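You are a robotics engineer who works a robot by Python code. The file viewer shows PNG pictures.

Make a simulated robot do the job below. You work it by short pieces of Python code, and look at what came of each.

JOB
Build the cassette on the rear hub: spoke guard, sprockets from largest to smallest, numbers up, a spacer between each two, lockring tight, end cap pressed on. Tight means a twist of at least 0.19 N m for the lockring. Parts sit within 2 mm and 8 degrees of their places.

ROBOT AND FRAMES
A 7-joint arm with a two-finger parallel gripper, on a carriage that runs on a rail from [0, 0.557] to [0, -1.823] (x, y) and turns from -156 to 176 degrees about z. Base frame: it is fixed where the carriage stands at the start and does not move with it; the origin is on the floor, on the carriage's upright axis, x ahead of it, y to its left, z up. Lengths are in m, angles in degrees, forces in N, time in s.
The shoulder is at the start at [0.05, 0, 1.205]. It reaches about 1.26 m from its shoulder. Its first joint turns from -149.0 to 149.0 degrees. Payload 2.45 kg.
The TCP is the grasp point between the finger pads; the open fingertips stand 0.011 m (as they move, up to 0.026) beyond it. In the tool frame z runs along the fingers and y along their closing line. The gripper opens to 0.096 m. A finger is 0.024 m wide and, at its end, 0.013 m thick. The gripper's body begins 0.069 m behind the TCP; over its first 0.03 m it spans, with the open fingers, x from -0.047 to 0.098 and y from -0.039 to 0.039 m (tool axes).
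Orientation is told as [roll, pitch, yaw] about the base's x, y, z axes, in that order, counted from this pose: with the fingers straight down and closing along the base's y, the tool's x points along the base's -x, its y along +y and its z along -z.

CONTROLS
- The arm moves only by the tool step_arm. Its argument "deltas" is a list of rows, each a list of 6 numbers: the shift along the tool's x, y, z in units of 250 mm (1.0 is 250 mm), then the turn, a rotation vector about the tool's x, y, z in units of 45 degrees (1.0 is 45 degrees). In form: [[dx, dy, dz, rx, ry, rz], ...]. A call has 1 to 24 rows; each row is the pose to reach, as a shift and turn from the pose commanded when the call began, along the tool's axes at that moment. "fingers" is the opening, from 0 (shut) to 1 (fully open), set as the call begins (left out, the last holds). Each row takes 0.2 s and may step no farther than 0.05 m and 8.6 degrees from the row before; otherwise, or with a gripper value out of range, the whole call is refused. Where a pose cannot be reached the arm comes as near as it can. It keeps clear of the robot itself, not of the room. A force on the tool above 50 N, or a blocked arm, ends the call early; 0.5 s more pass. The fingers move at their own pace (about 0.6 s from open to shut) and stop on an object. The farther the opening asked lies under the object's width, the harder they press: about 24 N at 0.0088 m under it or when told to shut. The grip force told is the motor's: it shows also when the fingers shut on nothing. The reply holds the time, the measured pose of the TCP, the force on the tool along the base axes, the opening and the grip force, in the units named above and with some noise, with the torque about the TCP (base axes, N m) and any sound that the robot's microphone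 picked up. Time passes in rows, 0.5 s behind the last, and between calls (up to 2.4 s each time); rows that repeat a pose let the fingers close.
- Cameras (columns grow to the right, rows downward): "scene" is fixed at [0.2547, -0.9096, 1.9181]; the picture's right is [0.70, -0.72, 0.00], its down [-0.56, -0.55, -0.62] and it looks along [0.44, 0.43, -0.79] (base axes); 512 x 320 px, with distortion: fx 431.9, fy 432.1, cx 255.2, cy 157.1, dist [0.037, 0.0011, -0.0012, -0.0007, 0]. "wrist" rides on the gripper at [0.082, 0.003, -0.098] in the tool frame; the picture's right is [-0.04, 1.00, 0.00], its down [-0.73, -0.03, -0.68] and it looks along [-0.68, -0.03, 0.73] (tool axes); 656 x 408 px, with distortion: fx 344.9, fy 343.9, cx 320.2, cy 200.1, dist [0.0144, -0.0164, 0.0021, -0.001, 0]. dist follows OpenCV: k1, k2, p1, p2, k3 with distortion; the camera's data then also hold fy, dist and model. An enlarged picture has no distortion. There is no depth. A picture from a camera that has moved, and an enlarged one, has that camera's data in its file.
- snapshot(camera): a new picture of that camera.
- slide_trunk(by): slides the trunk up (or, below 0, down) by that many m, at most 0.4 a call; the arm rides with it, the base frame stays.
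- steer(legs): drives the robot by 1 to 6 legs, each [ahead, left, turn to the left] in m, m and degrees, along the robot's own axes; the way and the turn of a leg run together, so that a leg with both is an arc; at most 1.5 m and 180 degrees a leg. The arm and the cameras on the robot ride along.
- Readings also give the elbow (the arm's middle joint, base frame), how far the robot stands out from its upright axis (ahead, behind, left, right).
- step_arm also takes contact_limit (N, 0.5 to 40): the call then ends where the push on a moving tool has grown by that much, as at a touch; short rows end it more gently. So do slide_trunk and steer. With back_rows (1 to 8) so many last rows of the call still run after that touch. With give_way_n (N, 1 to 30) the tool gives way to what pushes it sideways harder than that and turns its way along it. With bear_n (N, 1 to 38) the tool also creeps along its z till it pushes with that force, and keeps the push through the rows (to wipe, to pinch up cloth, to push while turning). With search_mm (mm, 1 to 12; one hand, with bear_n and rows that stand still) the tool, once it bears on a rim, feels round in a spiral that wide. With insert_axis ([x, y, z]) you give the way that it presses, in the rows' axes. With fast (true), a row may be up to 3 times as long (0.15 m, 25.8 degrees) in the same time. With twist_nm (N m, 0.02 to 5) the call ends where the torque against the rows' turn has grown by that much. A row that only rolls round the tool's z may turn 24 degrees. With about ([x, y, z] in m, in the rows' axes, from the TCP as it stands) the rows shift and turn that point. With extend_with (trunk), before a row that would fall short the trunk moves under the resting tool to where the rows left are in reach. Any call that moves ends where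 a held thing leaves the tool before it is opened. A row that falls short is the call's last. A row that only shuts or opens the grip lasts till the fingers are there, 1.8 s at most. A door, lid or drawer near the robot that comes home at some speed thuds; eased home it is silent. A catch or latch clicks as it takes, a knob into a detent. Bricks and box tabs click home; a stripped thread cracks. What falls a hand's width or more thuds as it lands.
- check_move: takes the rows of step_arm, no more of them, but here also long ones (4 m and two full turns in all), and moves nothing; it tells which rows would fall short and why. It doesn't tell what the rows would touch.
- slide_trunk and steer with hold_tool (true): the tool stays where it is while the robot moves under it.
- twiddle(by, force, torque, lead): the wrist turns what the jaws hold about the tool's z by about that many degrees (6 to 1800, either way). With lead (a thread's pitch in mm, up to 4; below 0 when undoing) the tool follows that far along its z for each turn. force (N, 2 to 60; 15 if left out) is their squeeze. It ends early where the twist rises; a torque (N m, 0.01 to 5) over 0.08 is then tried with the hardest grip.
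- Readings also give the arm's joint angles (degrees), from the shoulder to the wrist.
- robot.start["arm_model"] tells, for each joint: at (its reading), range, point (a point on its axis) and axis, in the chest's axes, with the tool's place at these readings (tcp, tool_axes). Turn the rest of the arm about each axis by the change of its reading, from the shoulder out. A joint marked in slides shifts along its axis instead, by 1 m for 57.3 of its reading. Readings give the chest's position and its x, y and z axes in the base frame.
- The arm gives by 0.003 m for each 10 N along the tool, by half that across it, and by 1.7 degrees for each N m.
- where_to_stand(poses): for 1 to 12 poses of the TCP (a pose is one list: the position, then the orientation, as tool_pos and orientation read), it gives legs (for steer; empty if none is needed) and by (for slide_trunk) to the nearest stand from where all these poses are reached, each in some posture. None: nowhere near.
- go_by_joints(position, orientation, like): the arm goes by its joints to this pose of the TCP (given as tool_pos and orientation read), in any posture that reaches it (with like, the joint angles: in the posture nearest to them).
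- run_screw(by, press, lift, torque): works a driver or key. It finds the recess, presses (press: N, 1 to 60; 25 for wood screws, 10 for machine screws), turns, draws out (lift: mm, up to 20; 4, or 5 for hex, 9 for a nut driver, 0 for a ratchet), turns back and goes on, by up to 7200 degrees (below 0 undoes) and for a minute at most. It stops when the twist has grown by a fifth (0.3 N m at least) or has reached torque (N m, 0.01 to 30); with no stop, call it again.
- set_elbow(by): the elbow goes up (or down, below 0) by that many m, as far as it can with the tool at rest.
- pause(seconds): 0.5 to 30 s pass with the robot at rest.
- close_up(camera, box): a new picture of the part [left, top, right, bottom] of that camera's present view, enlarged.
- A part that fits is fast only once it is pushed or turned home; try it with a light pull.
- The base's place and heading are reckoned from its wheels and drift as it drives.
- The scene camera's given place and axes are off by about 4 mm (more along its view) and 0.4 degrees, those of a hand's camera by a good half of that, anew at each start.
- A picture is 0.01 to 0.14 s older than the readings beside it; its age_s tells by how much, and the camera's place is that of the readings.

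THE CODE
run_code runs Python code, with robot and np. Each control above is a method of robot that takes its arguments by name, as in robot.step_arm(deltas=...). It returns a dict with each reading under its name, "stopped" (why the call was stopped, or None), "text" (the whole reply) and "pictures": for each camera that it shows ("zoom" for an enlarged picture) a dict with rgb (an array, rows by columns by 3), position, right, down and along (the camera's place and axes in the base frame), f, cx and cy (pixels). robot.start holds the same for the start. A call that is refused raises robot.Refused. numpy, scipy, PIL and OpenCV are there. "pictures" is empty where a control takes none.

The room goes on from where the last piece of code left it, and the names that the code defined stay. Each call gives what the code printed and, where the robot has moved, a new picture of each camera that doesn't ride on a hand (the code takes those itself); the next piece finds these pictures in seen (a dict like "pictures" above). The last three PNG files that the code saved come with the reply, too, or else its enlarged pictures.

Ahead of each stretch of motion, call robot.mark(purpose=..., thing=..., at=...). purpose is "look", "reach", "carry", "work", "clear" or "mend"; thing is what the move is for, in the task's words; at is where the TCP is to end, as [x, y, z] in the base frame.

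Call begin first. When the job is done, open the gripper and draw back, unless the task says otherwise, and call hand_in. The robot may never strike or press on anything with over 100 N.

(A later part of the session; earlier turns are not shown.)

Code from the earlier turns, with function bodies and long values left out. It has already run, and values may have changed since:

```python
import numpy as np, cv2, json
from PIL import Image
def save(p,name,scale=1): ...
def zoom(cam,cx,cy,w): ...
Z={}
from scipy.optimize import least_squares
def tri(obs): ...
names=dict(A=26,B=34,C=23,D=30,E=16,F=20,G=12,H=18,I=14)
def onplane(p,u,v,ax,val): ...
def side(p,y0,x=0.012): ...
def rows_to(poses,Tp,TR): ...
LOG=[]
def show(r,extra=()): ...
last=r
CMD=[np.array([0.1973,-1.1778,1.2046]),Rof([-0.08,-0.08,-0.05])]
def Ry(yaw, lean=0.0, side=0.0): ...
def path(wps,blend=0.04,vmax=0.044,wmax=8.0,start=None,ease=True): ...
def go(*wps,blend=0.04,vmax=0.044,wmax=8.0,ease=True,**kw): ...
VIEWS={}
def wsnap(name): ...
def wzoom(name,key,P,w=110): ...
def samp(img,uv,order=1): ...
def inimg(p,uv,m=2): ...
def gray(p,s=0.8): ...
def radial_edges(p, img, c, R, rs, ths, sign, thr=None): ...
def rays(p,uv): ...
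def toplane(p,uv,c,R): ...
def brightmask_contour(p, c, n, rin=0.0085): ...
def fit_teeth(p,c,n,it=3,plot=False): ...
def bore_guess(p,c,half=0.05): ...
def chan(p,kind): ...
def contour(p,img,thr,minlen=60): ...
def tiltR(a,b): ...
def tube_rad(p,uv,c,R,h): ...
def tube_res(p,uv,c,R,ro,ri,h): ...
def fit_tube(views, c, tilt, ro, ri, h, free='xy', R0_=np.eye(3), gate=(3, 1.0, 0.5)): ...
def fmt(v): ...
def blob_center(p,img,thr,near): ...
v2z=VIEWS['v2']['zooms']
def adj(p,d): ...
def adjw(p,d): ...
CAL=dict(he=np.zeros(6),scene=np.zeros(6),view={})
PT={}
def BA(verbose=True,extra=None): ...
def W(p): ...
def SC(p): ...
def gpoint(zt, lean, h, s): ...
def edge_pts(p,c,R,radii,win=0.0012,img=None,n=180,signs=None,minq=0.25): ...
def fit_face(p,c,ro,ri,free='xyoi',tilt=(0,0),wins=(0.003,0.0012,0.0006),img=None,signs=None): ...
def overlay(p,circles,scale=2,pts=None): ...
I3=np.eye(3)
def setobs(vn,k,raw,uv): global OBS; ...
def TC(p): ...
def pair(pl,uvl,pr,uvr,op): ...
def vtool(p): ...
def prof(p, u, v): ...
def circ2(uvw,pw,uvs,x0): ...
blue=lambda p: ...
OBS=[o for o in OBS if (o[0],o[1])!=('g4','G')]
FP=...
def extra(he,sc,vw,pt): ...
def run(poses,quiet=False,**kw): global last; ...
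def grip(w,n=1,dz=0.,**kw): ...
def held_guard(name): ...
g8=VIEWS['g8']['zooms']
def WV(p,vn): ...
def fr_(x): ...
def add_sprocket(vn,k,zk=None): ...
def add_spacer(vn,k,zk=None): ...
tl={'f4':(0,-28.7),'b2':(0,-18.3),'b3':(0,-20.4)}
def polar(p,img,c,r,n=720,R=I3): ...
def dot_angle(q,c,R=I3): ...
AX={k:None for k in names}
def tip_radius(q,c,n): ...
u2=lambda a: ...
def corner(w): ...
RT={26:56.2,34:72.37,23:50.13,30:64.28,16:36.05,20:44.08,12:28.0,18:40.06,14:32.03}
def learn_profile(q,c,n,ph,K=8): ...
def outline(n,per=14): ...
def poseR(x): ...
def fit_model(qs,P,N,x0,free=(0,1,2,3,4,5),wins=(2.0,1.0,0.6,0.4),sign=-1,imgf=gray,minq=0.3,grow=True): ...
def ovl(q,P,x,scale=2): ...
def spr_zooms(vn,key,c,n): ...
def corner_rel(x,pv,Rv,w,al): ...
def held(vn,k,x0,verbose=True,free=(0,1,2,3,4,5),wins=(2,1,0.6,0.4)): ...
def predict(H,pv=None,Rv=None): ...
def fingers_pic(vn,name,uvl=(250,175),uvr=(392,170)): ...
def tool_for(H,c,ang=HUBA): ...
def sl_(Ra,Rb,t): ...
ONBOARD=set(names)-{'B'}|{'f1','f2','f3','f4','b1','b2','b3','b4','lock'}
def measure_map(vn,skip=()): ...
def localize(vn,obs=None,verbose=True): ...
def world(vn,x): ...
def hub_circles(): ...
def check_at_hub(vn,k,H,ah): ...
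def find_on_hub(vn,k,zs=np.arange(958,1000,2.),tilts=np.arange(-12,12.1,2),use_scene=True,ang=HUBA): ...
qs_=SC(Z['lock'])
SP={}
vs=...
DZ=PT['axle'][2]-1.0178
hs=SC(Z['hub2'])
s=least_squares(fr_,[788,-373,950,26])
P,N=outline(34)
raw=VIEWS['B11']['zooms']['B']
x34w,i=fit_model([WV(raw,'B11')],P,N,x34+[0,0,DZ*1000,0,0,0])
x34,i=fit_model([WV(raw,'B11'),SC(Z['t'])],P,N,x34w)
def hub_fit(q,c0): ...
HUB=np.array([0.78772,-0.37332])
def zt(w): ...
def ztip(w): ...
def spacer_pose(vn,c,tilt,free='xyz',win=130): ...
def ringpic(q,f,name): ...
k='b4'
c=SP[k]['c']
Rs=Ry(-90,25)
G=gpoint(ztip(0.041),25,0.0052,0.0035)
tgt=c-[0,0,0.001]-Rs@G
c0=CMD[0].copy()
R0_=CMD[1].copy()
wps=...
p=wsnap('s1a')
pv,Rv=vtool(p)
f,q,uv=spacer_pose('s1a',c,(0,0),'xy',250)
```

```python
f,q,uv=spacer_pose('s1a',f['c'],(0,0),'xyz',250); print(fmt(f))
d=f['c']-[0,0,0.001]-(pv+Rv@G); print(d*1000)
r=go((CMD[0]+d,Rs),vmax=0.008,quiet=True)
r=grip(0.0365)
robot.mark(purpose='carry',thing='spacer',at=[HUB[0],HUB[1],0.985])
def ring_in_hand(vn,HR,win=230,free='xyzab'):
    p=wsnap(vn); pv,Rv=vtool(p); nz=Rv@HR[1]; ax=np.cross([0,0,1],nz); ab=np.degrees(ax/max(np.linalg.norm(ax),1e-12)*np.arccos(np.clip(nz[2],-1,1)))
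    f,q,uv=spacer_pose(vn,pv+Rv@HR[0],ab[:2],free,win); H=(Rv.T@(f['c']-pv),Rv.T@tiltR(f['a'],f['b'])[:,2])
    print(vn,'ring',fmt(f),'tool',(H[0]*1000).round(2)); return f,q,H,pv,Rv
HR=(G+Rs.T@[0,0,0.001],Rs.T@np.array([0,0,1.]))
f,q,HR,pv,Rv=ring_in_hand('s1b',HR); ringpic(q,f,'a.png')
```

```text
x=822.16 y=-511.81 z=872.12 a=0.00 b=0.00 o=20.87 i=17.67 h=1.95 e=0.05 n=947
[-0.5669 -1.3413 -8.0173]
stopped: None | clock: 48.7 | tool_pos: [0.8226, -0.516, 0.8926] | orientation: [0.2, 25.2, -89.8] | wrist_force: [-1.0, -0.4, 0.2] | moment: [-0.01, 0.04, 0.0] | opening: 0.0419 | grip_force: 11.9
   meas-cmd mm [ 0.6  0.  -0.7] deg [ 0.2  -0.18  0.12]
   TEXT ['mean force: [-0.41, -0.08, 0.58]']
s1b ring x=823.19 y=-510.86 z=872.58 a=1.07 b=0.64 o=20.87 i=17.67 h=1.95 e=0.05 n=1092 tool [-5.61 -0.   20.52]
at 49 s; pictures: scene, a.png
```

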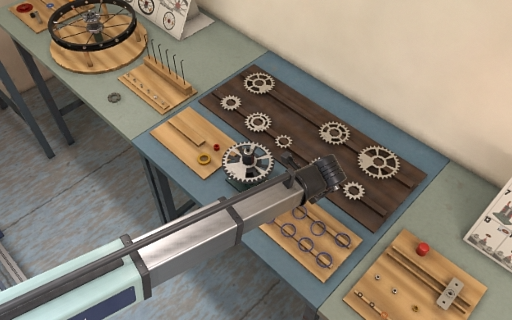

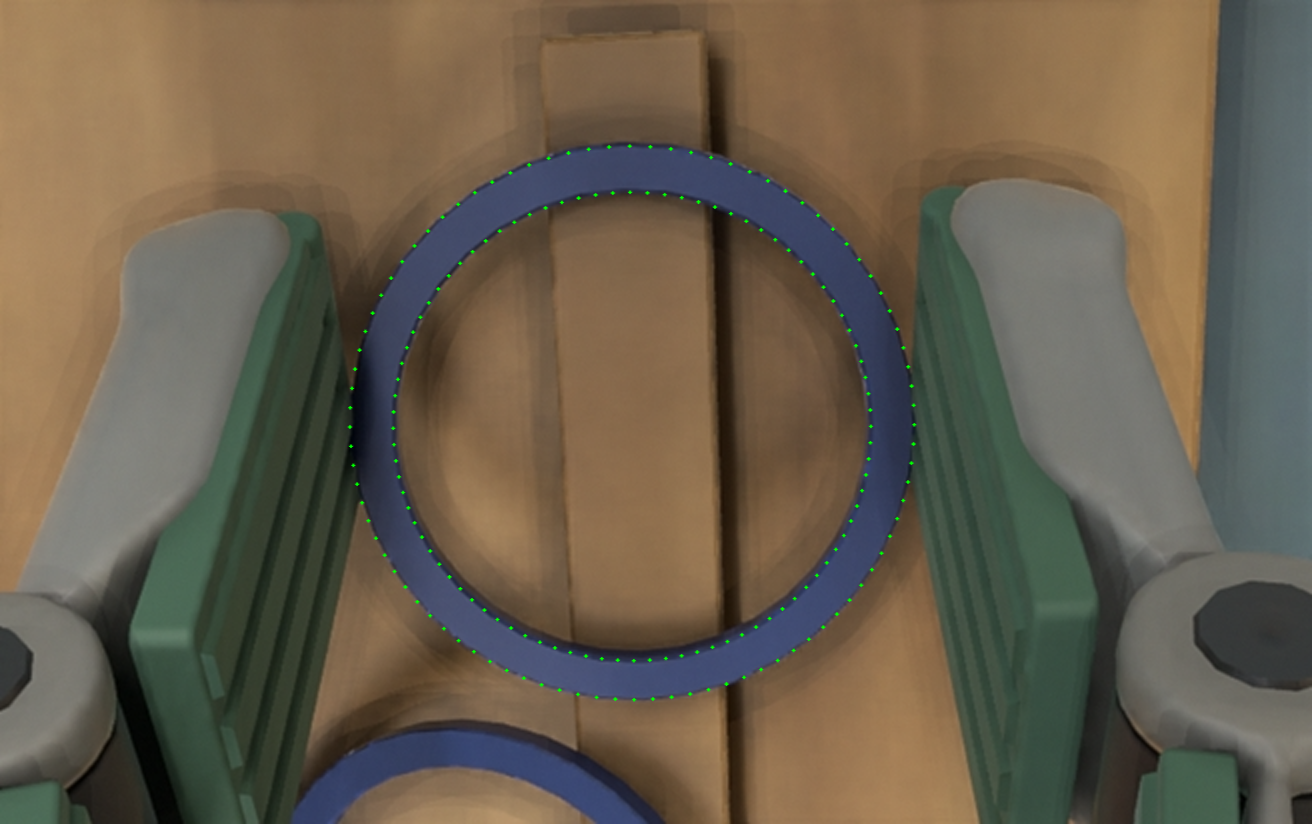

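```python
P34,N34=outline(34)
def loc34(vn,verbose=True,win=None):
    # true camera pose from the seated 34T
    raw=spr_zooms(vn,'ref',x34[:3]/1000,34); q=W(raw)
    x,i=fit_model([q],P34,N34,x34,free=(0,1),wins=(3,2),grow=False)
    x,i=fit_model([q],P34,N34,x,free=(0,1,2),wins=(2,1),grow=False)
    x,i=fit_model([q],P34,N34,x,free=(0,1,2,5),wins=(1,0.6,0.4))
    d=np.r_[x34[:3]-x[:3],0,0,0]; CAL['view'][vn]=d
    if verbose: print(vn,'loc34',d[:3].round(2),'yaw',round(x34[5]-x[5],2),i)
    return d,i
def carry_ring(HR,Rh,zring,zpass=1.032,pre=None):
    c0=CMD[0].copy(); R0_=CMD[1].copy(); tp=np.r_[HUB,zring]-Rh@HR[0]; up=zpass+0.012-zring
    robot.mark(purpose='carry',thing='spacer',at=tp.tolist())
    d=tp[:2]-c0[:2]; L=np.linalg.norm(d); u=d/L
    a=np.r_[c0[:2]+u*max(0,L-0.16),c0[2]+0.07]; b=np.r_[c0[:2]+u*max(0.01,L-0.105),tp[2]+up]
    wps=[(c0+[0,0,0.025],R0_),(a,sl_(R0_,Rh,0.3)),(b,sl_(R0_,Rh,0.8)),(tp+[0,0,up],Rh),(tp,Rh)]
    return go(*wps,blend=[0.02,0.04,0.06,0.022])
HR=(HR[0],Rs.T@np.array([0,0,1.])); Rh=Ry(-95,25)
r=carry_ring(HR,Rh,1.0015)
f,q,HR2,pv,Rv=ring_in_hand('s1c',HR); d,i=loc34('s1c'); o=(f['c']*1000+d[:3]); print('ring',o,o[:2]-HUB*1000)
print(hub_fit(WV(VIEWS['s1c']['zooms']['ring'],'s1c'),HUB))
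ringpic(q,f,'a.png')
```

```text
stopped: None | clock: 51.1 | tool_pos: [0.787, -0.3774, 1.0227] | orientation: [-0.1, 24.9, -94.9] | wrist_force: [-0.3, -0.4, -0.4] | moment: [0.01, 0.0, 0.01] | opening: 0.0419 | grip_force: 12.0
   meas-cmd mm [-0.4 -0.5  0.2] deg [-0.09  0.1   0.14]
s1c ring x=786.03 y=-372.51 z=1001.53 a=3.03 b=-3.20 o=20.87 i=17.67 h=1.95 e=0.12 n=965 tool [-5.25 -0.06 19.85]
s1c loc34 [ 0.93 -0.55  0.6 ] yaw 0.01 {'e': 0.047, 'n': 387, 'of': 476, 'grow': 0.226}
ring [ 786.9646 -373.0548 1002.1257] [-0.7554  0.2652]
(array([ 787.7195, -373.3455,    4.863 ]), 73)
at 51 s; pictures: scene, a.png
```

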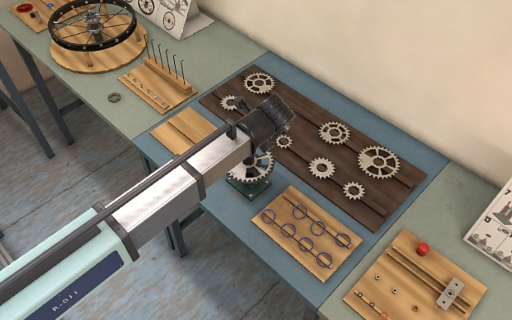

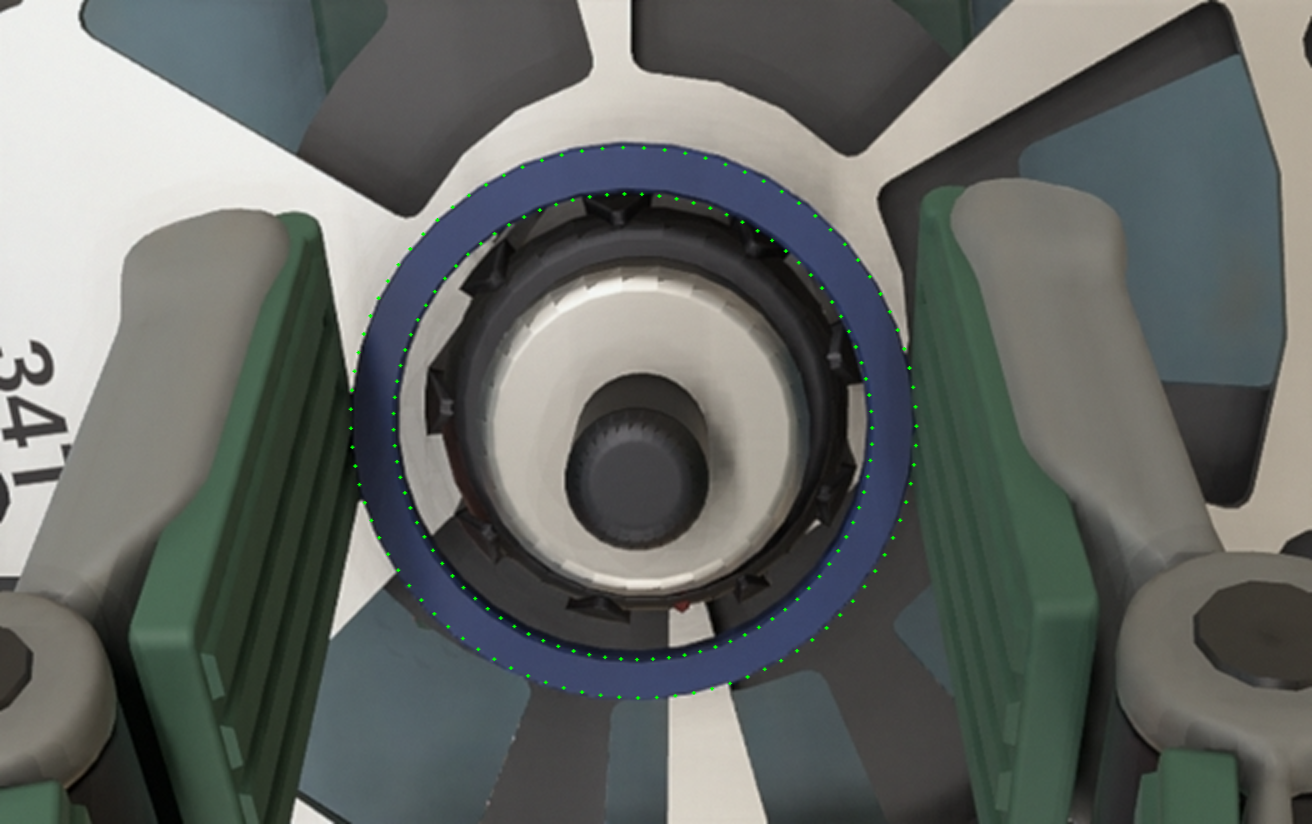

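```python
def ring_offset(vn,HR,pv,Rv,d):
    c=pv+Rv@HR[0]+d[:3]/1000; q=WV(VIEWS[vn]['zooms']['ring'],vn); uv=contour(q,chan(q,'blue'),22)
    nz=Rv@HR[1]; ab=np.degrees([-nz[1],nz[0]])
    f=fit_tube([(q,uv)],c,ab,0.02087,0.01767,0.00195,free='xyoi',gate=(1.5,0.6)); print('  ring vs predicted',((f['c']-c)*1000).round(2),fmt(f)); return f['c']
def low_corner(R,w): return min((R@np.array([sx*0.0115,sy*w/2,ztip(w)]))[2] for sx in(-1,1) for sy in(-1,1))
c=ring_offset('s1c',HR,pv,Rv,d); sh=np.r_[HUB-c[:2],0]; print(sh*1000)
ztool=pv[2]+d[2]/1000; ZTOP=0.95735
dz=(ZTOP+0.001-low_corner(Rh,0.042))-ztool; print(dz)
c0=CMD[0].copy()
r=go((c0+sh+[0,0,-0.004],Rh),(c0+sh+[0,0,dz],Rh),blend=0.001,vmax=0.005,ease=False,contact_limit=4)
p=wsnap('s1d'); z=wzoom('s1d','ring',(320,165),260); save(z,'a.png',2)
```

```text
ring vs predicted [-0.13 -0.01  0.  ] x=786.88 y=-373.11 z=1001.37 a=-0.00 b=0.17 o=20.74 i=17.82 h=1.95 e=0.08 n=1030
[ 0.8371 -0.2066  0.    ]
-0.03613992171947744
stopped: stopped in row 7: the force on the tool changed by as much as was asked; the commanded pose now lies on the row's line, as far along as the tool got | clock: 53.0 | tool_pos: [0.7888, -0.3773, 0.9995] | orientation: [-0.2, 25.0, -94.9] | wrist_force: [-1.3, 1.4, -1.0] | moment: [0.02, 0.0, -0.04] | opening: 0.0419 | grip_force: 12.2
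   meas-cmd mm [ 0.6 -0.2  0. ] deg [0.02 0.18 0.18]
at 53 s; pictures: scene, a.png
```

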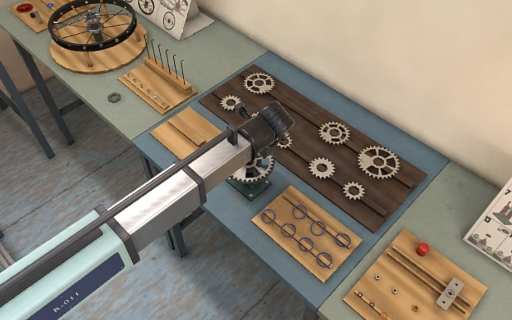

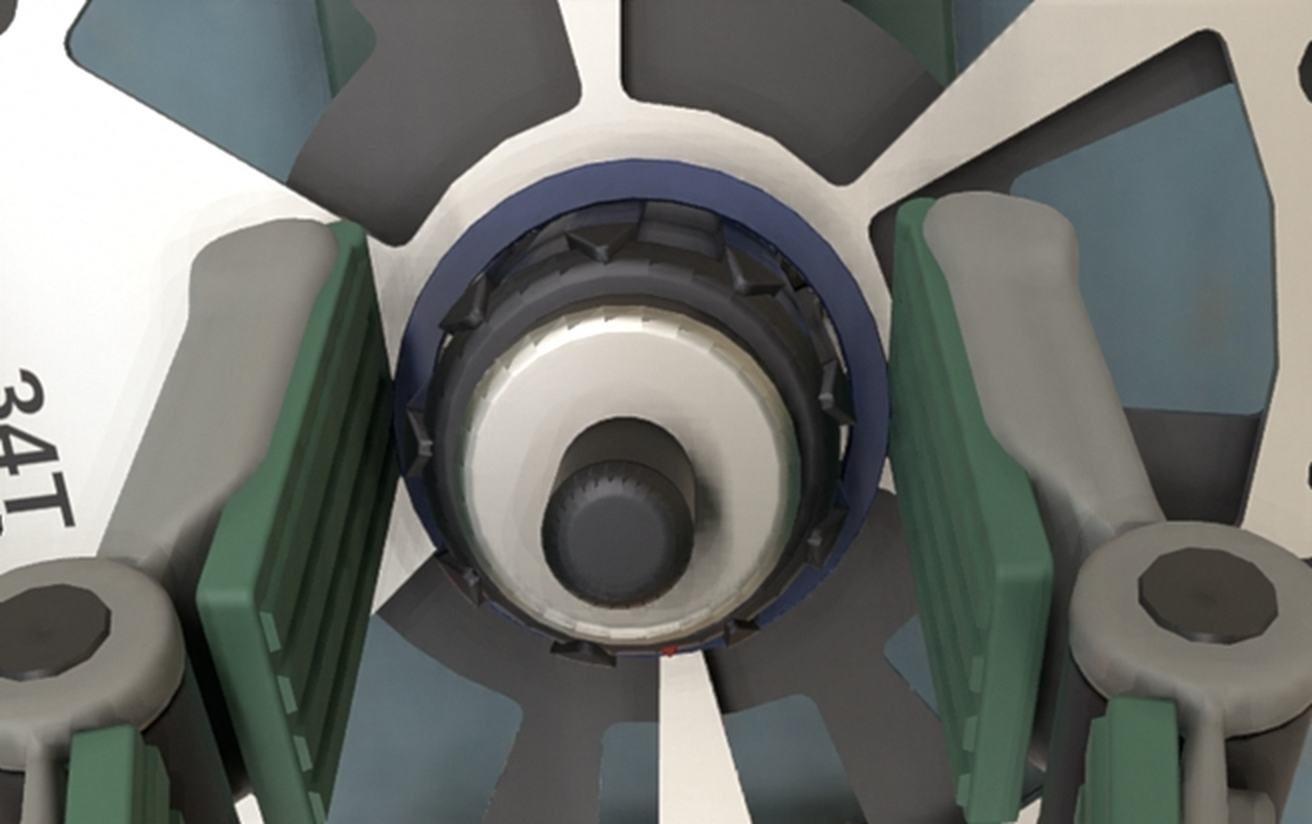

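```python
pv,Rv=vtool(VIEWS['s1d']); d,i=loc34('s1d'); c=ring_offset('s1d',HR,pv,Rv,d); print((c[:2]-HUB)*1000,(pv+d[:3]/1000-CMD[0])*1000)
print([ (l['r']['clock'],l['r']['chest position'],l['r']['joint angles']) for l in LOG[-3:]])
```

```text
s1d loc34 [-0.26 -0.96  0.56] yaw 0.03 {'e': 0.039, 'n': 369, 'of': 476, 'grow': 0.249}
  ring vs predicted [0.12 1.04 0.  ] x=788.23 y=-372.55 z=978.56 a=-0.03 b=0.21 o=19.84 i=17.27 h=1.95 e=0.05 n=289
[0.5071 0.7686] [-0.363  -0.0547  0.0274]
[(48.7, [0.0006, -0.4555, 1.2048], [11.0, 81.6, 10.6, 8.6, 24.7, -87.0, 76.5]), (51.1, [0.0005, -0.4555, 1.2048], [0.8, 91.0, 8.7, 6.8, 24.9, -89.4, 94.1]), (53.0, [0.0006, -0.4555, 1.2048], [0.9, 89.3, 8.7, 6.8, 24.9, -87.8, 93.3])]
at 53 s; pictures: 281_zoom.png
```

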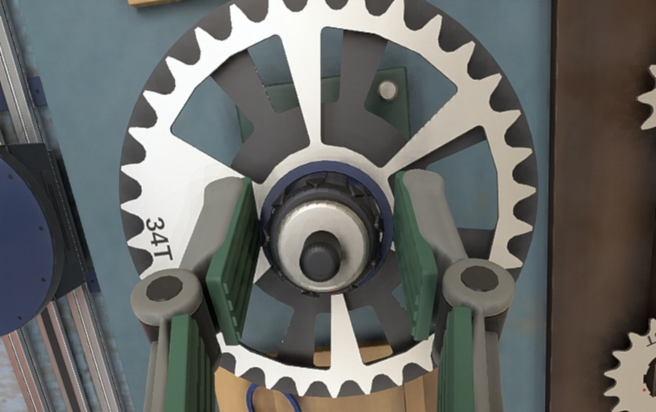

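```python
cp=pv+Rv@HR[0]+d[:3]/1000; sh=np.r_[HUB-cp[:2],0]; dz=(ZTOP+0.001-low_corner(Rh,0.042))-(pv[2]+d[2]/1000); print(sh*1000,dz)
c0=CMD[0].copy()
r=go((c0+sh+[0,0,-0.003],Rh),(c0+sh+[0,0,dz],Rh),blend=0.001,vmax=0.005,ease=False,contact_limit=7)
robot.mark(purpose='clear',thing='spacer',at=(CMD[0]+[0,0,0.07]).tolist())
r=grip(0.056,quiet=True)
p=wsnap('s1e'); z=wzoom('s1e','ring',(320,165),260); save(z,'a.png',2)
Z['t']=zoom('scene',248,158,50); save(Z['t'],'b.png',2)
```

```text
[-0.3892  0.2726  0.    ] -0.013325818569481784
stopped: None | clock: 54.1 | tool_pos: [0.7877, -0.3774, 0.9861] | orientation: [-0.1, 25.0, -95.0] | wrist_force: [-0.8, 0.0, 0.8] | moment: [-0.01, -0.01, 0.01] | opening: 0.0419 | grip_force: 11.7
   meas-cmd mm [-0.2 -0.6 -0.1] deg [0.01 0.09 0.04]
   TEXT ['mean force: [0.16, 0.11, 0.08]']
at 55 s; pictures: scene, a.png, b.png
```

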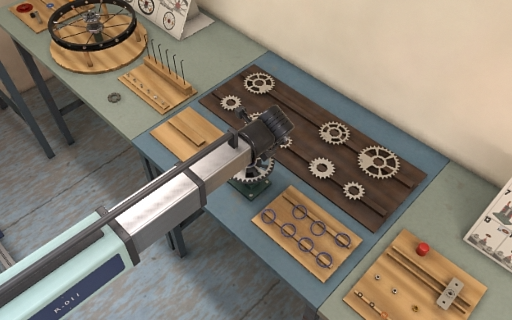

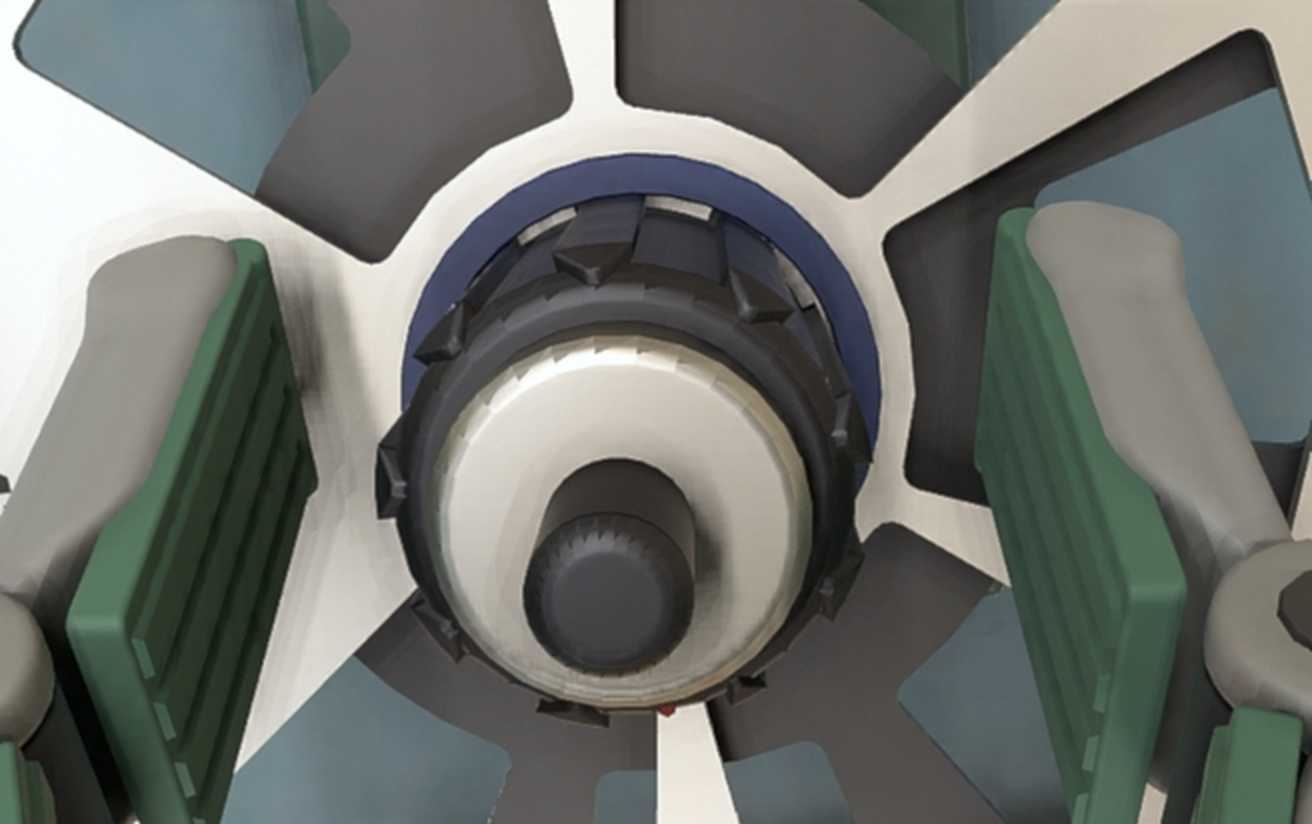

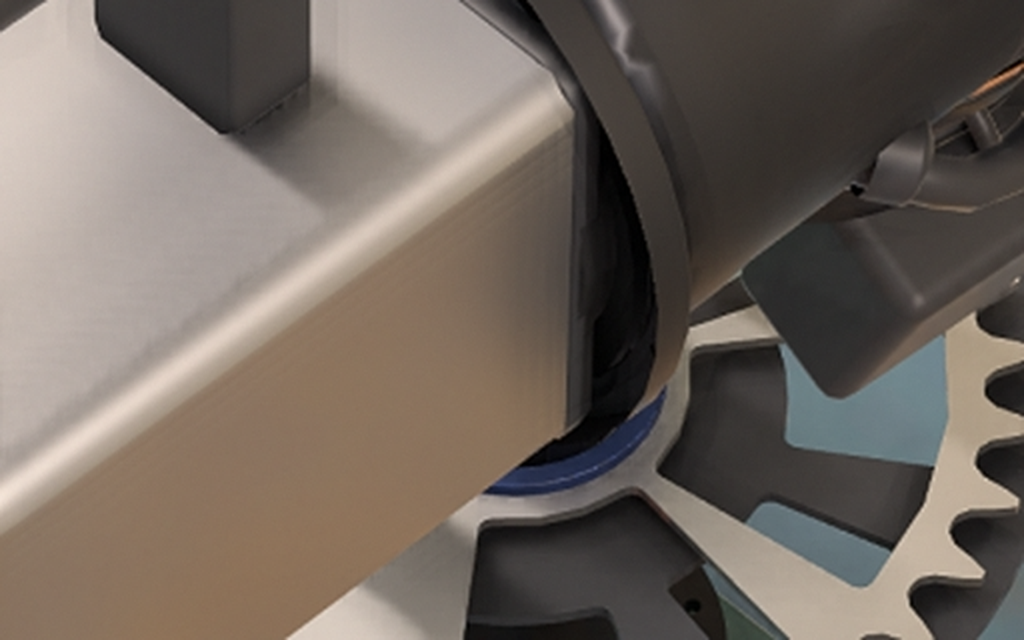

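```python
def corner(w): return np.array([-0.0115,0,zt(w)])
def big_setup(k,al,lean=30):
    n=names[k]; Rc=RT[n]/1000-0.00235; midr=(Rc+0.0175)/2+0.0002; w0=2*(RT[n]/1000+0.0014-midr)
    return dict(k=k,n=n,al=al,R=Ry(al-270,lean),midr=midr,w0=w0,w=Rc-0.0175)
def big_hover(J,h=0.004): return PT[J['k']]+u2(J['al'])*J['midr']+u2(J['al']-90)*0.0003+[0,0,h]-J['R']@corner(J['w0'])
def big_look(vn,J,x0=None):
    k=J['k']; x0=np.r_[PT[k]*1000,0,0,AX[k]] if x0 is None else x0
    p=wsnap(vn); pv,Rv=vtool(p); raw=spr_zooms(vn,k,x0[:3]/1000,J['n']); q=W(raw); P,N=outline(J['n'])
    x,i=fit_model([q],P,N,x0,free=(0,1),wins=(3.5,2),grow=False); x,i=fit_model([q],P,N,x,free=(0,1,2,5),wins=(2,1),grow=False); x,i=fit_model([q],P,N,x,wins=(1,0.6,0.4))
    w=last['opening']; cr=corner_rel(x,pv,Rv,w,J['al']); print(vn,x.round(2),i,'corner',cr.round(2),'want r',round((J['midr']-w/2)*1000,2))
    return x,cr,(Rv.T@(x[:3]/1000-pv),Rv.T@poseR(x))
J=big_setup('D',AX['D']+303.7); hov=big_hover(J); print(J,hov)
ONBOARD-={'b4','D'}
c0=CMD[0].copy(); R0_=CMD[1].copy()
robot.mark(purpose='reach',thing='30T sprocket',at=(hov-[0,0,0.005]).tolist())
wps=[(c0+[0,0,0.085],R0_),([0.95,-0.50,1.04],sl_(R0_,J['R'],0.7)),(hov+[0,0,0.045],J['R']),(hov,J['R'])]
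print(robot.check_move(deltas=rows_to(wps,*CMD))['text'])
r=go(*wps,blend=[0.018,0.08,0.035],fingers=J['w0']/0.096)
x,cr,H=big_look('D1',J); save(VIEWS['D1'],'a.png',2)
Z['t']=zoom('scene',248,158,50); save(Z['t'],'b.png',2)
```

```text
{'k': 'D', 'n': 30, 'al': np.float64(163.67890284529196), 'R': array([[ 0.2434,  0.9597,  0.1405],
       [ 0.8311, -0.281 ,  0.4799],
       [ 0.5   ,  0.    , -0.866 ]]), 'midr': 0.039915, 'w0': 0.051530000000000006, 'w': 0.044430000000000004} [ 1.0742 -0.6036  0.9022]
every row is in reach
stopped: None | clock: 57.9 | tool_pos: [1.0736, -0.6033, 0.9046] | orientation: [-0.1, 29.9, -106.4] | wrist_force: [-1.0, 0.0, -0.2] | moment: [-0.01, 0.01, 0.0] | opening: 0.0513 | grip_force: 0.1
   meas-cmd mm [-0.6  0.3  2.4] deg [-0.07  0.11 -0.03]
D1 [1112.3  -613.76  873.01   -0.01   -0.01 -140.09] {'e': 0.045, 'n': 394, 'of': 420, 'grow': 0.218} corner [14.59  0.76  6.05] want r 14.27
at 58 s; pictures: scene, a.png, b.png
```

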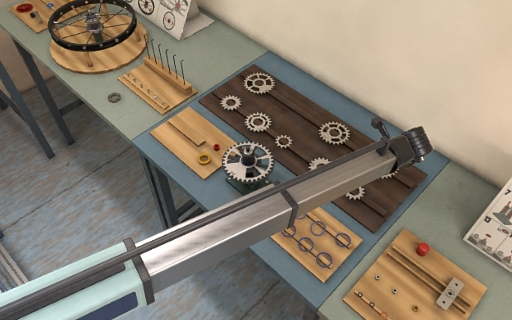

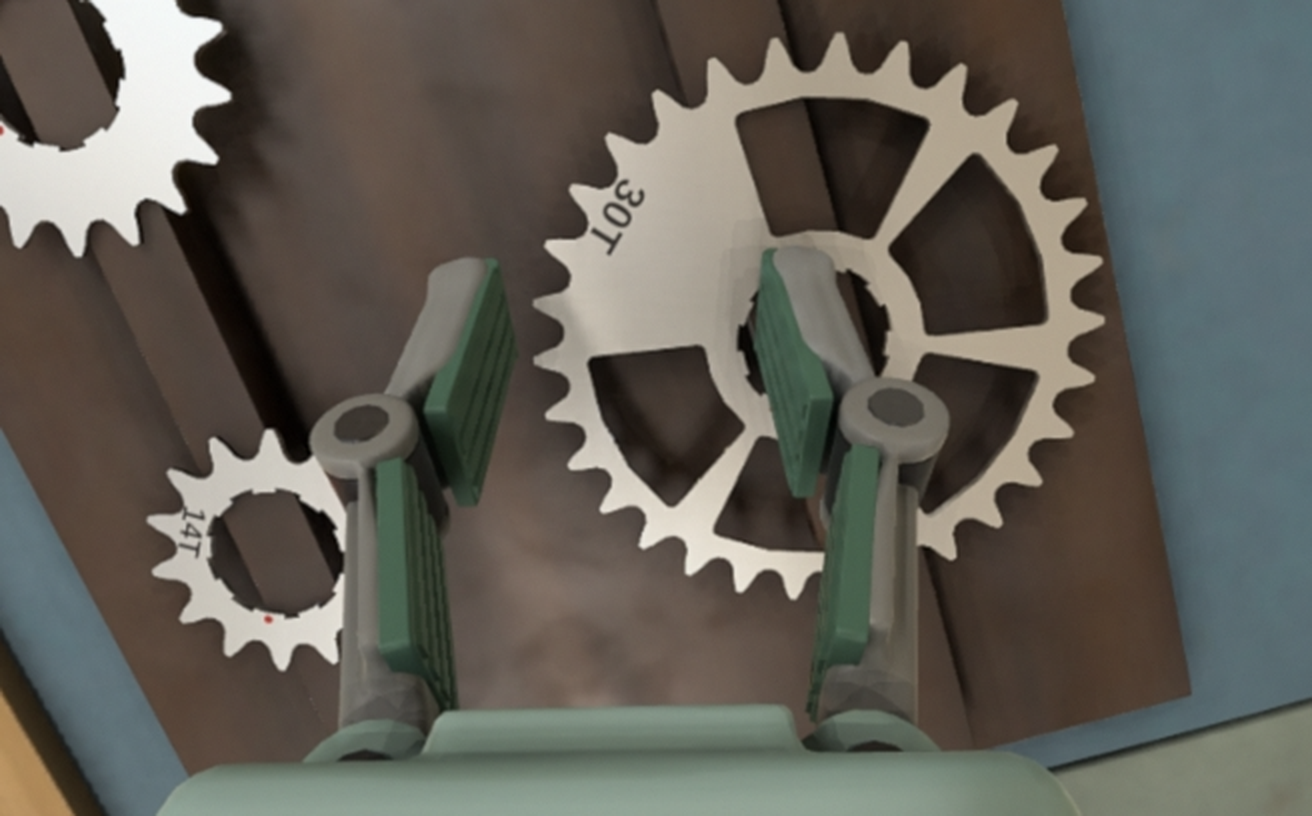

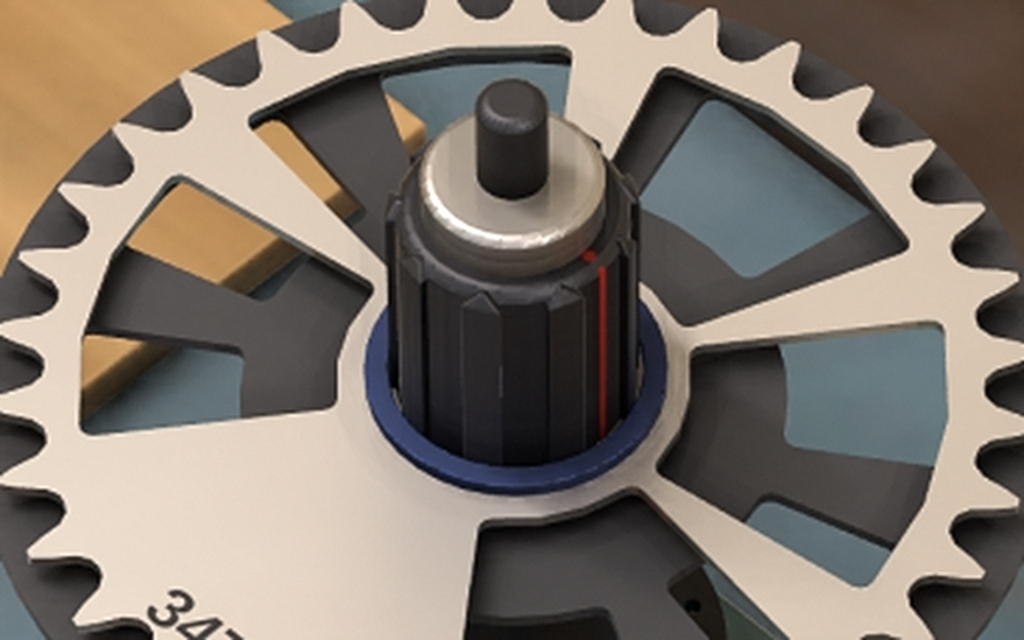

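```python
def big_down(vn,J,x,cr):
    al=J['al']; w=last['opening']; sh=(u2(al)*((J['midr']-w/2)*1000-cr[0])+u2(al-90)*(0.3-cr[1]))/1000; c0=CMD[0].copy(); R=J['R']
    r=go((c0+sh+[0,0,-(cr[2]-1.5)/1000],R),(c0+sh+[0,0,-(cr[2]+1.0+2.5)/1000],R),blend=0.001,vmax=0.003,ease=False,contact_limit=3)
    return big_look(vn,J,x)
def big_close(vn,J,x,sq=0.0032):
    r=run([(CMD[0]-J['R'][:,2]*0.0002,J['R'])],fingers=(J['w']-sq)/0.096)
    return big_look(vn,J,x)
x,cr,H=big_down('D2',J,x,cr)
if abs(cr[1]-0.35)<0.65 and cr[2]<-0.7:
    x,cr,H=big_close('D3',J,x); fingers_pic('D3','a.png',(262,172),(380,168))
else: fingers_pic('D2','a.png',(262,172),(380,168))
```

```text
stopped: stopped in row 4: the force on the tool changed by as much as was asked; the commanded pose now lies on the row's line, as far along as the tool got | clock: 59.6 | tool_pos: [1.0751, -0.6033, 0.8965] | orientation: [0.0, 29.9, -106.4] | wrist_force: [-0.1, -0.4, 0.8] | moment: [-0.01, -0.01, -0.04] | opening: 0.0513 | grip_force: 0.0
   meas-cmd mm [0.8 0.8 0. ] deg [-0.1   0.03 -0.08]
D2 [1112.45 -613.71  872.42   -0.07    0.08 -140.05] {'e': 0.044, 'n': 396, 'of': 420, 'grow': 0.231} corner [14.26 -0.45 -1.31] want r 14.27
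at 60 s; pictures: scene, a.png
```

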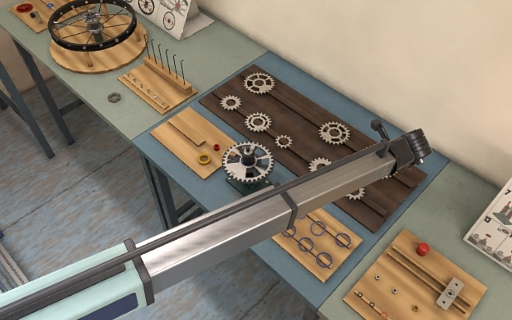

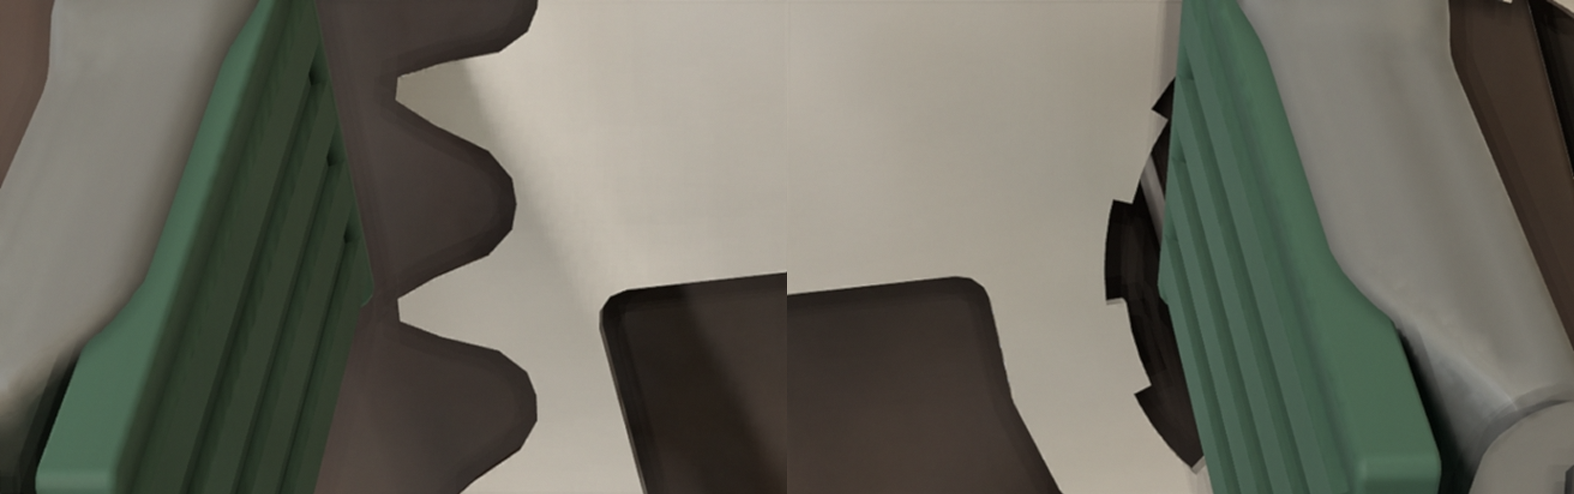

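```python
r=run([(CMD[0]+u2(J['al']-90)*0.0008,J['R'])],quiet=True)
x,cr,H=big_close('D3',J,x); fingers_pic('D3','a.png',(262,172),(380,168))
```

```text
stopped: None | clock: 60.5 | tool_pos: [1.0754, -0.6025, 0.8973] | orientation: [0.2, 30.0, -106.2] | wrist_force: [0.4, 0.3, 3.9] | moment: [-0.04, -0.09, -0.03] | opening: 0.0452 | grip_force: 7.5
   meas-cmd mm [0.9 1.  0.6] deg [-0.05 -0.17  0.02]
D3 [1115.07 -613.93  874.      0.04   -0.17 -140.33] {'e': 0.049, 'n': 396, 'of': 420, 'grow': 0.197} corner [18.06  1.28 -1.39] want r 17.32
at 61 s; pictures: scene, a.png
```

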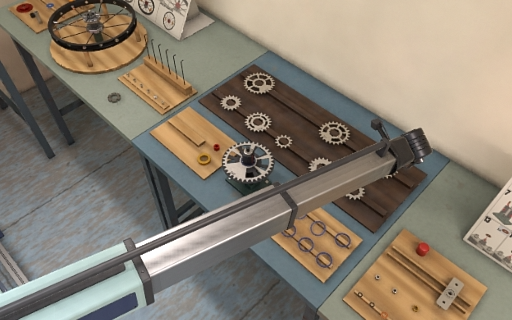

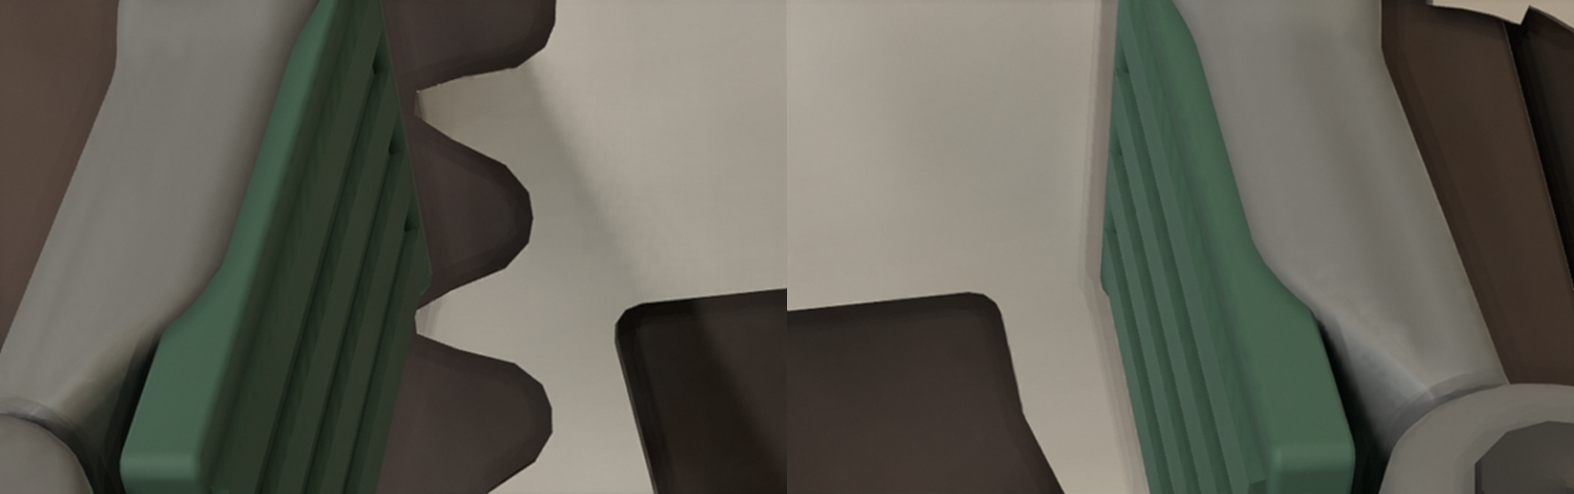

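```python
robot.mark(purpose='carry',thing='30T sprocket',at=[0.755,-0.395,1.03])
r=go((CMD[0]+[0,0,0.008],J['R']),vmax=0.006)
H0=H; x,cr,H=big_look('D4',J,predict(H)); print((H[0]-H0[0])*1000)
```

```text
stopped: stopped in row 3: the held thing left the tool; the commanded pose is now the measured one | clock: 61.7 | tool_pos: [1.074, -0.6034, 0.901] | orientation: [-0.2, 30.0, -106.3] | wrist_force: [-0.6, -1.0, 0.7] | moment: [0.0, 0.01, 0.01] | opening: 0.0412 | grip_force: 0.1
   meas-cmd mm [0. 0. 0.] deg [0. 0. 0.]
D4 [1112.42 -613.82  874.04   -0.12   -0.02 -140.18] {'e': 0.051, 'n': 389, 'of': 420, 'grow': 0.226} corner [18.82  1.07  1.59] want r 19.31
[-1.2711 -1.2456  3.1676]
at 62 s; pictures: scene, 309_zoom.png
```

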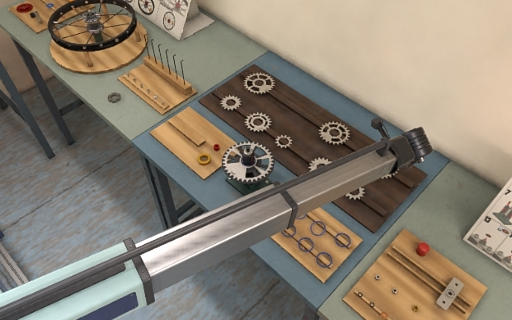

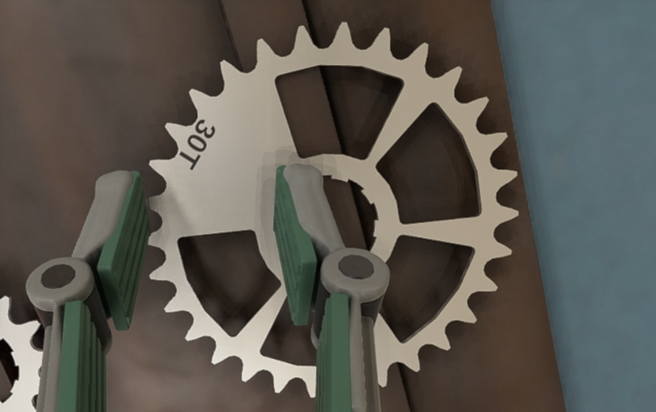

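```python
def big_setup(k,rel,L,lean=30,mirror=False):
    n=names[k]; al=AX[k]+rel; Rc=RT[n]/1000*np.cos(np.pi/12); midr=(Rc+0.0174)/2+0.0002; w0=2*(RT[n]/1000+0.0014-midr)
    s=-1 if mirror else 1
    return dict(k=k,n=n,al=al,R=Ry(al-90 if mirror else al-270,lean),midr=midr,w0=w0,w=Rc-0.0174,L=L,s=s,lat=u2(al-90*s))
def big_hover(J,h=0.004): return PT[J['k']]+u2(J['al'])*J['midr']+J['lat']*J['L']/1000+[0,0,h]-J['R']@corner(J['w0'])
def corner_rel(x,pv,Rv,w,J):
    d=(pv+Rv@(corner(w)+[0,J['s']*w/2,0])-x[:3]/1000)*1000; return np.array([d@u2(J['al']),d@J['lat'],d[2]])
def big_look(vn,J,x0=None):
    k=J['k']; x0=np.r_[PT[k]*1000,0,0,AX[k]] if x0 is None else x0
    p=wsnap(vn); pv,Rv=vtool(p); raw=spr_zooms(vn,k,x0[:3]/1000,J['n']); q=W(raw); P,N=outline(J['n'])
    x,i=fit_model([q],P,N,x0,free=(0,1),wins=(3.5,2),grow=False); x,i=fit_model([q],P,N,x,free=(0,1,2,5),wins=(2,1),grow=False); x,i=fit_model([q],P,N,x,wins=(1,0.6,0.4))
    w=last['opening']; cr=corner_rel(x,pv,Rv,w,J); print(vn,x.round(2),i,'corner',cr.round(2),'want',round((J['midr']-w/2)*1000,2),J['L'])
    return x,cr,(Rv.T@(x[:3]/1000-pv),Rv.T@poseR(x))
def big_down(vn,J,x,cr):
    al=J['al']; w=last['opening']; sh=(u2(al)*((J['midr']-w/2)*1000-cr[0])+J['lat']*(J['L']-0.3-cr[1]))/1000; c0=CMD[0].copy(); R=J['R']
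    r=go((c0+sh+[0,0,-(cr[2]-1.5)/1000],R),(c0+sh+[0,0,-(cr[2]+1.0+2.5)/1000],R),blend=0.001,vmax=0.003,ease=False,contact_limit=3)
    return big_look(vn,J,x)
Jold=J; J=big_setup('D',255,-2.0); hov=big_hover(J); print(J['al'],J['w0'],J['w'],hov)
Jm=big_setup('D',280,-1.0)
robot.mark(purpose='mend',thing='30T sprocket',at=(hov-[0,0,0.005]).tolist())
wps=[(CMD[0]+[0,0,0.008],CMD[1].copy()),(big_hover(Jm,0.011),Jm['R']),(hov+[0,0,0.005],J['R']),(hov,J['R'])]
print(robot.check_move(deltas=rows_to(wps,*CMD))['text'])
r=go(*wps,blend=[0.004,0.012,0.004],fingers=J['w0']/0.096)
x,cr,H=big_look('D5',J)
x,cr,H=big_down('D6',J,x,cr); fingers_pic('D6','a.png',(262,172),(380,168))
```

```text
114.97890284529197 0.051470287886138694 0.044689712113861316 [ 1.0927 -0.5789  0.9022]
every row is in reach
stopped: None | clock: 63.8 | tool_pos: [1.0939, -0.5792, 0.9021] | orientation: [0.4, 30.1, -155.0] | wrist_force: [-0.1, 0.8, 0.3] | moment: [0.03, 0.01, 0.0] | opening: 0.0511 | grip_force: 0.0
   meas-cmd mm [ 1.2 -0.3 -0.1] deg [-0.27 -0.24 -0.18]
D5 [1113.68 -613.64  872.95   -0.07   -0.04 -140.18] {'e': 0.05, 'n': 394, 'of': 420, 'grow': 0.225} corner [13.14 -0.82  4.03] want 14.39 -2.0
stopped: None | clock: 64.7 | tool_pos: [1.0914, -0.5789, 0.8974] | orientation: [0.2, 30.2, -154.9] | wrist_force: [0.8, 0.7, 1.4] | moment: [-0.08, -0.03, 0.02] | opening: 0.0511 | grip_force: 0.0
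   meas-cmd mm [ 0.5 -0.5  2.7] deg [-0.07 -0.25  0.02]
D6 [1112.9  -613.22  872.57   -0.07    0.02 -140.18] {'e': 0.048, 'n': 393, 'of': 420, 'grow': 0.217} corner [14.29 -3.08 -1.52] want 14.39 -2.0
at 65 s; pictures: scene, a.png
```

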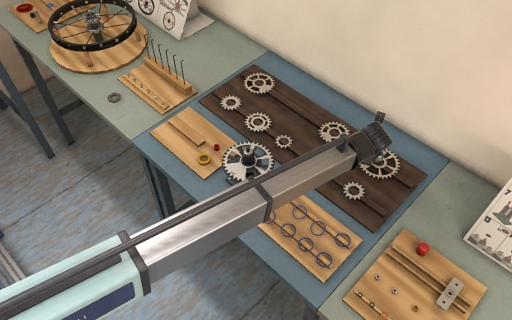

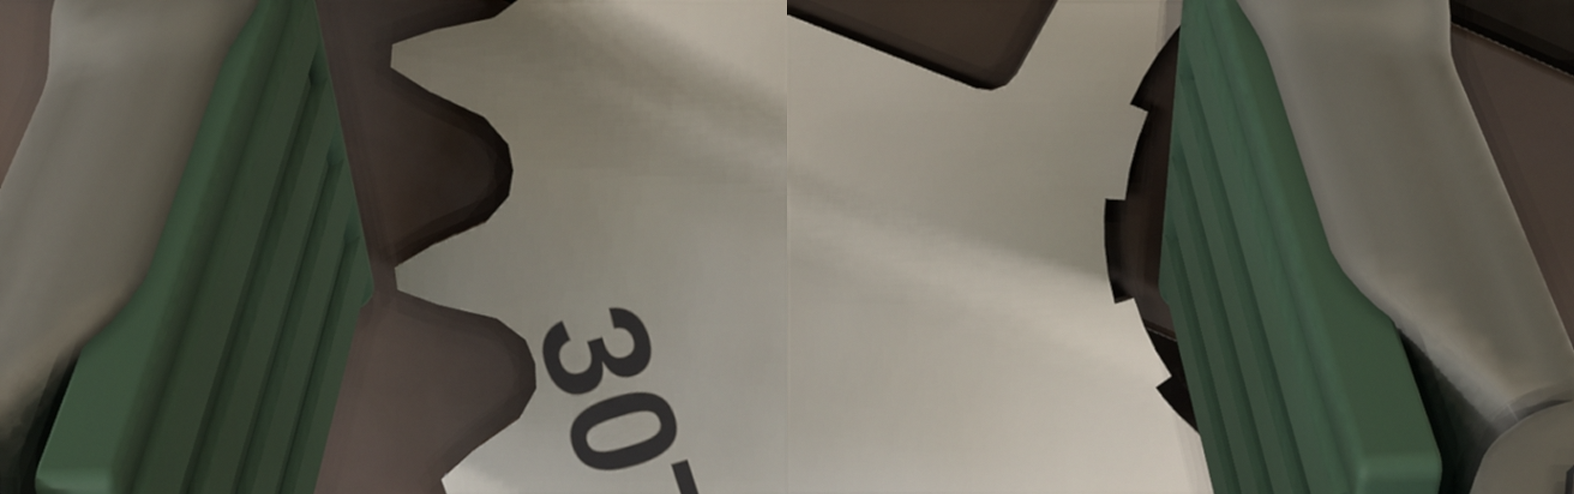

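```python
r=run([(CMD[0]+J['lat']*0.0007+[0,0,0.0006],J['R'])],fingers=(J['w']-0.0026)/0.096)
x,cr,H=big_look('D7',J,x); fingers_pic('D7','a.png',(262,172),(380,168))
if cr[0]<17.8 and abs(r['opening']-J['w'])<0.0007:
    robot.mark(purpose='carry',thing='30T sprocket',at=[0.750,-0.363,1.03])
    r=go((CMD[0]+[0,0,0.010],J['R']),vmax=0.006)
    H0=H; x,cr,H=big_look('D8',J,predict(H)); print((H[0]-H0[0])*1000)
```

```text
stopped: None | clock: 65.5 | tool_pos: [1.0913, -0.5801, 0.8974] | orientation: [0.5, 30.2, -154.8] | wrist_force: [0.2, -2.0, 4.1] | moment: [-0.17, 0.02, -0.04] | opening: 0.0447 | grip_force: 5.0
   meas-cmd mm [-0.2 -2.   2.1] deg [-0.31 -0.36 -0.03]
D7 [1113.96 -613.78  872.99   -0.11   -0.18 -140.18] {'e': 0.042, 'n': 389, 'of': 420, 'grow': 0.239} corner [17.51 -2.88 -1.62] want 17.59 -2.0
stopped: None | clock: 66.7 | tool_pos: [1.0923, -0.5775, 0.9047] | orientation: [0.0, 30.0, -155.1] | wrist_force: [0.7, 0.0, -1.0] | moment: [0.04, 0.03, -0.01] | opening: 0.0447 | grip_force: 4.0
   meas-cmd mm [ 0.8  0.6 -0.6] deg [ 0.    0.   -0.08]
D8 [1113.24 -611.12  879.3     0.21    0.45 -140.16] {'e': 0.046, 'n': 388, 'of': 420, 'grow': 0.226} corner [17.46 -2.88 -1.53] want 17.59 -2.0
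[ 0.0418 -0.0599 -0.0893]
at 67 s; pictures: scene, a.png
```

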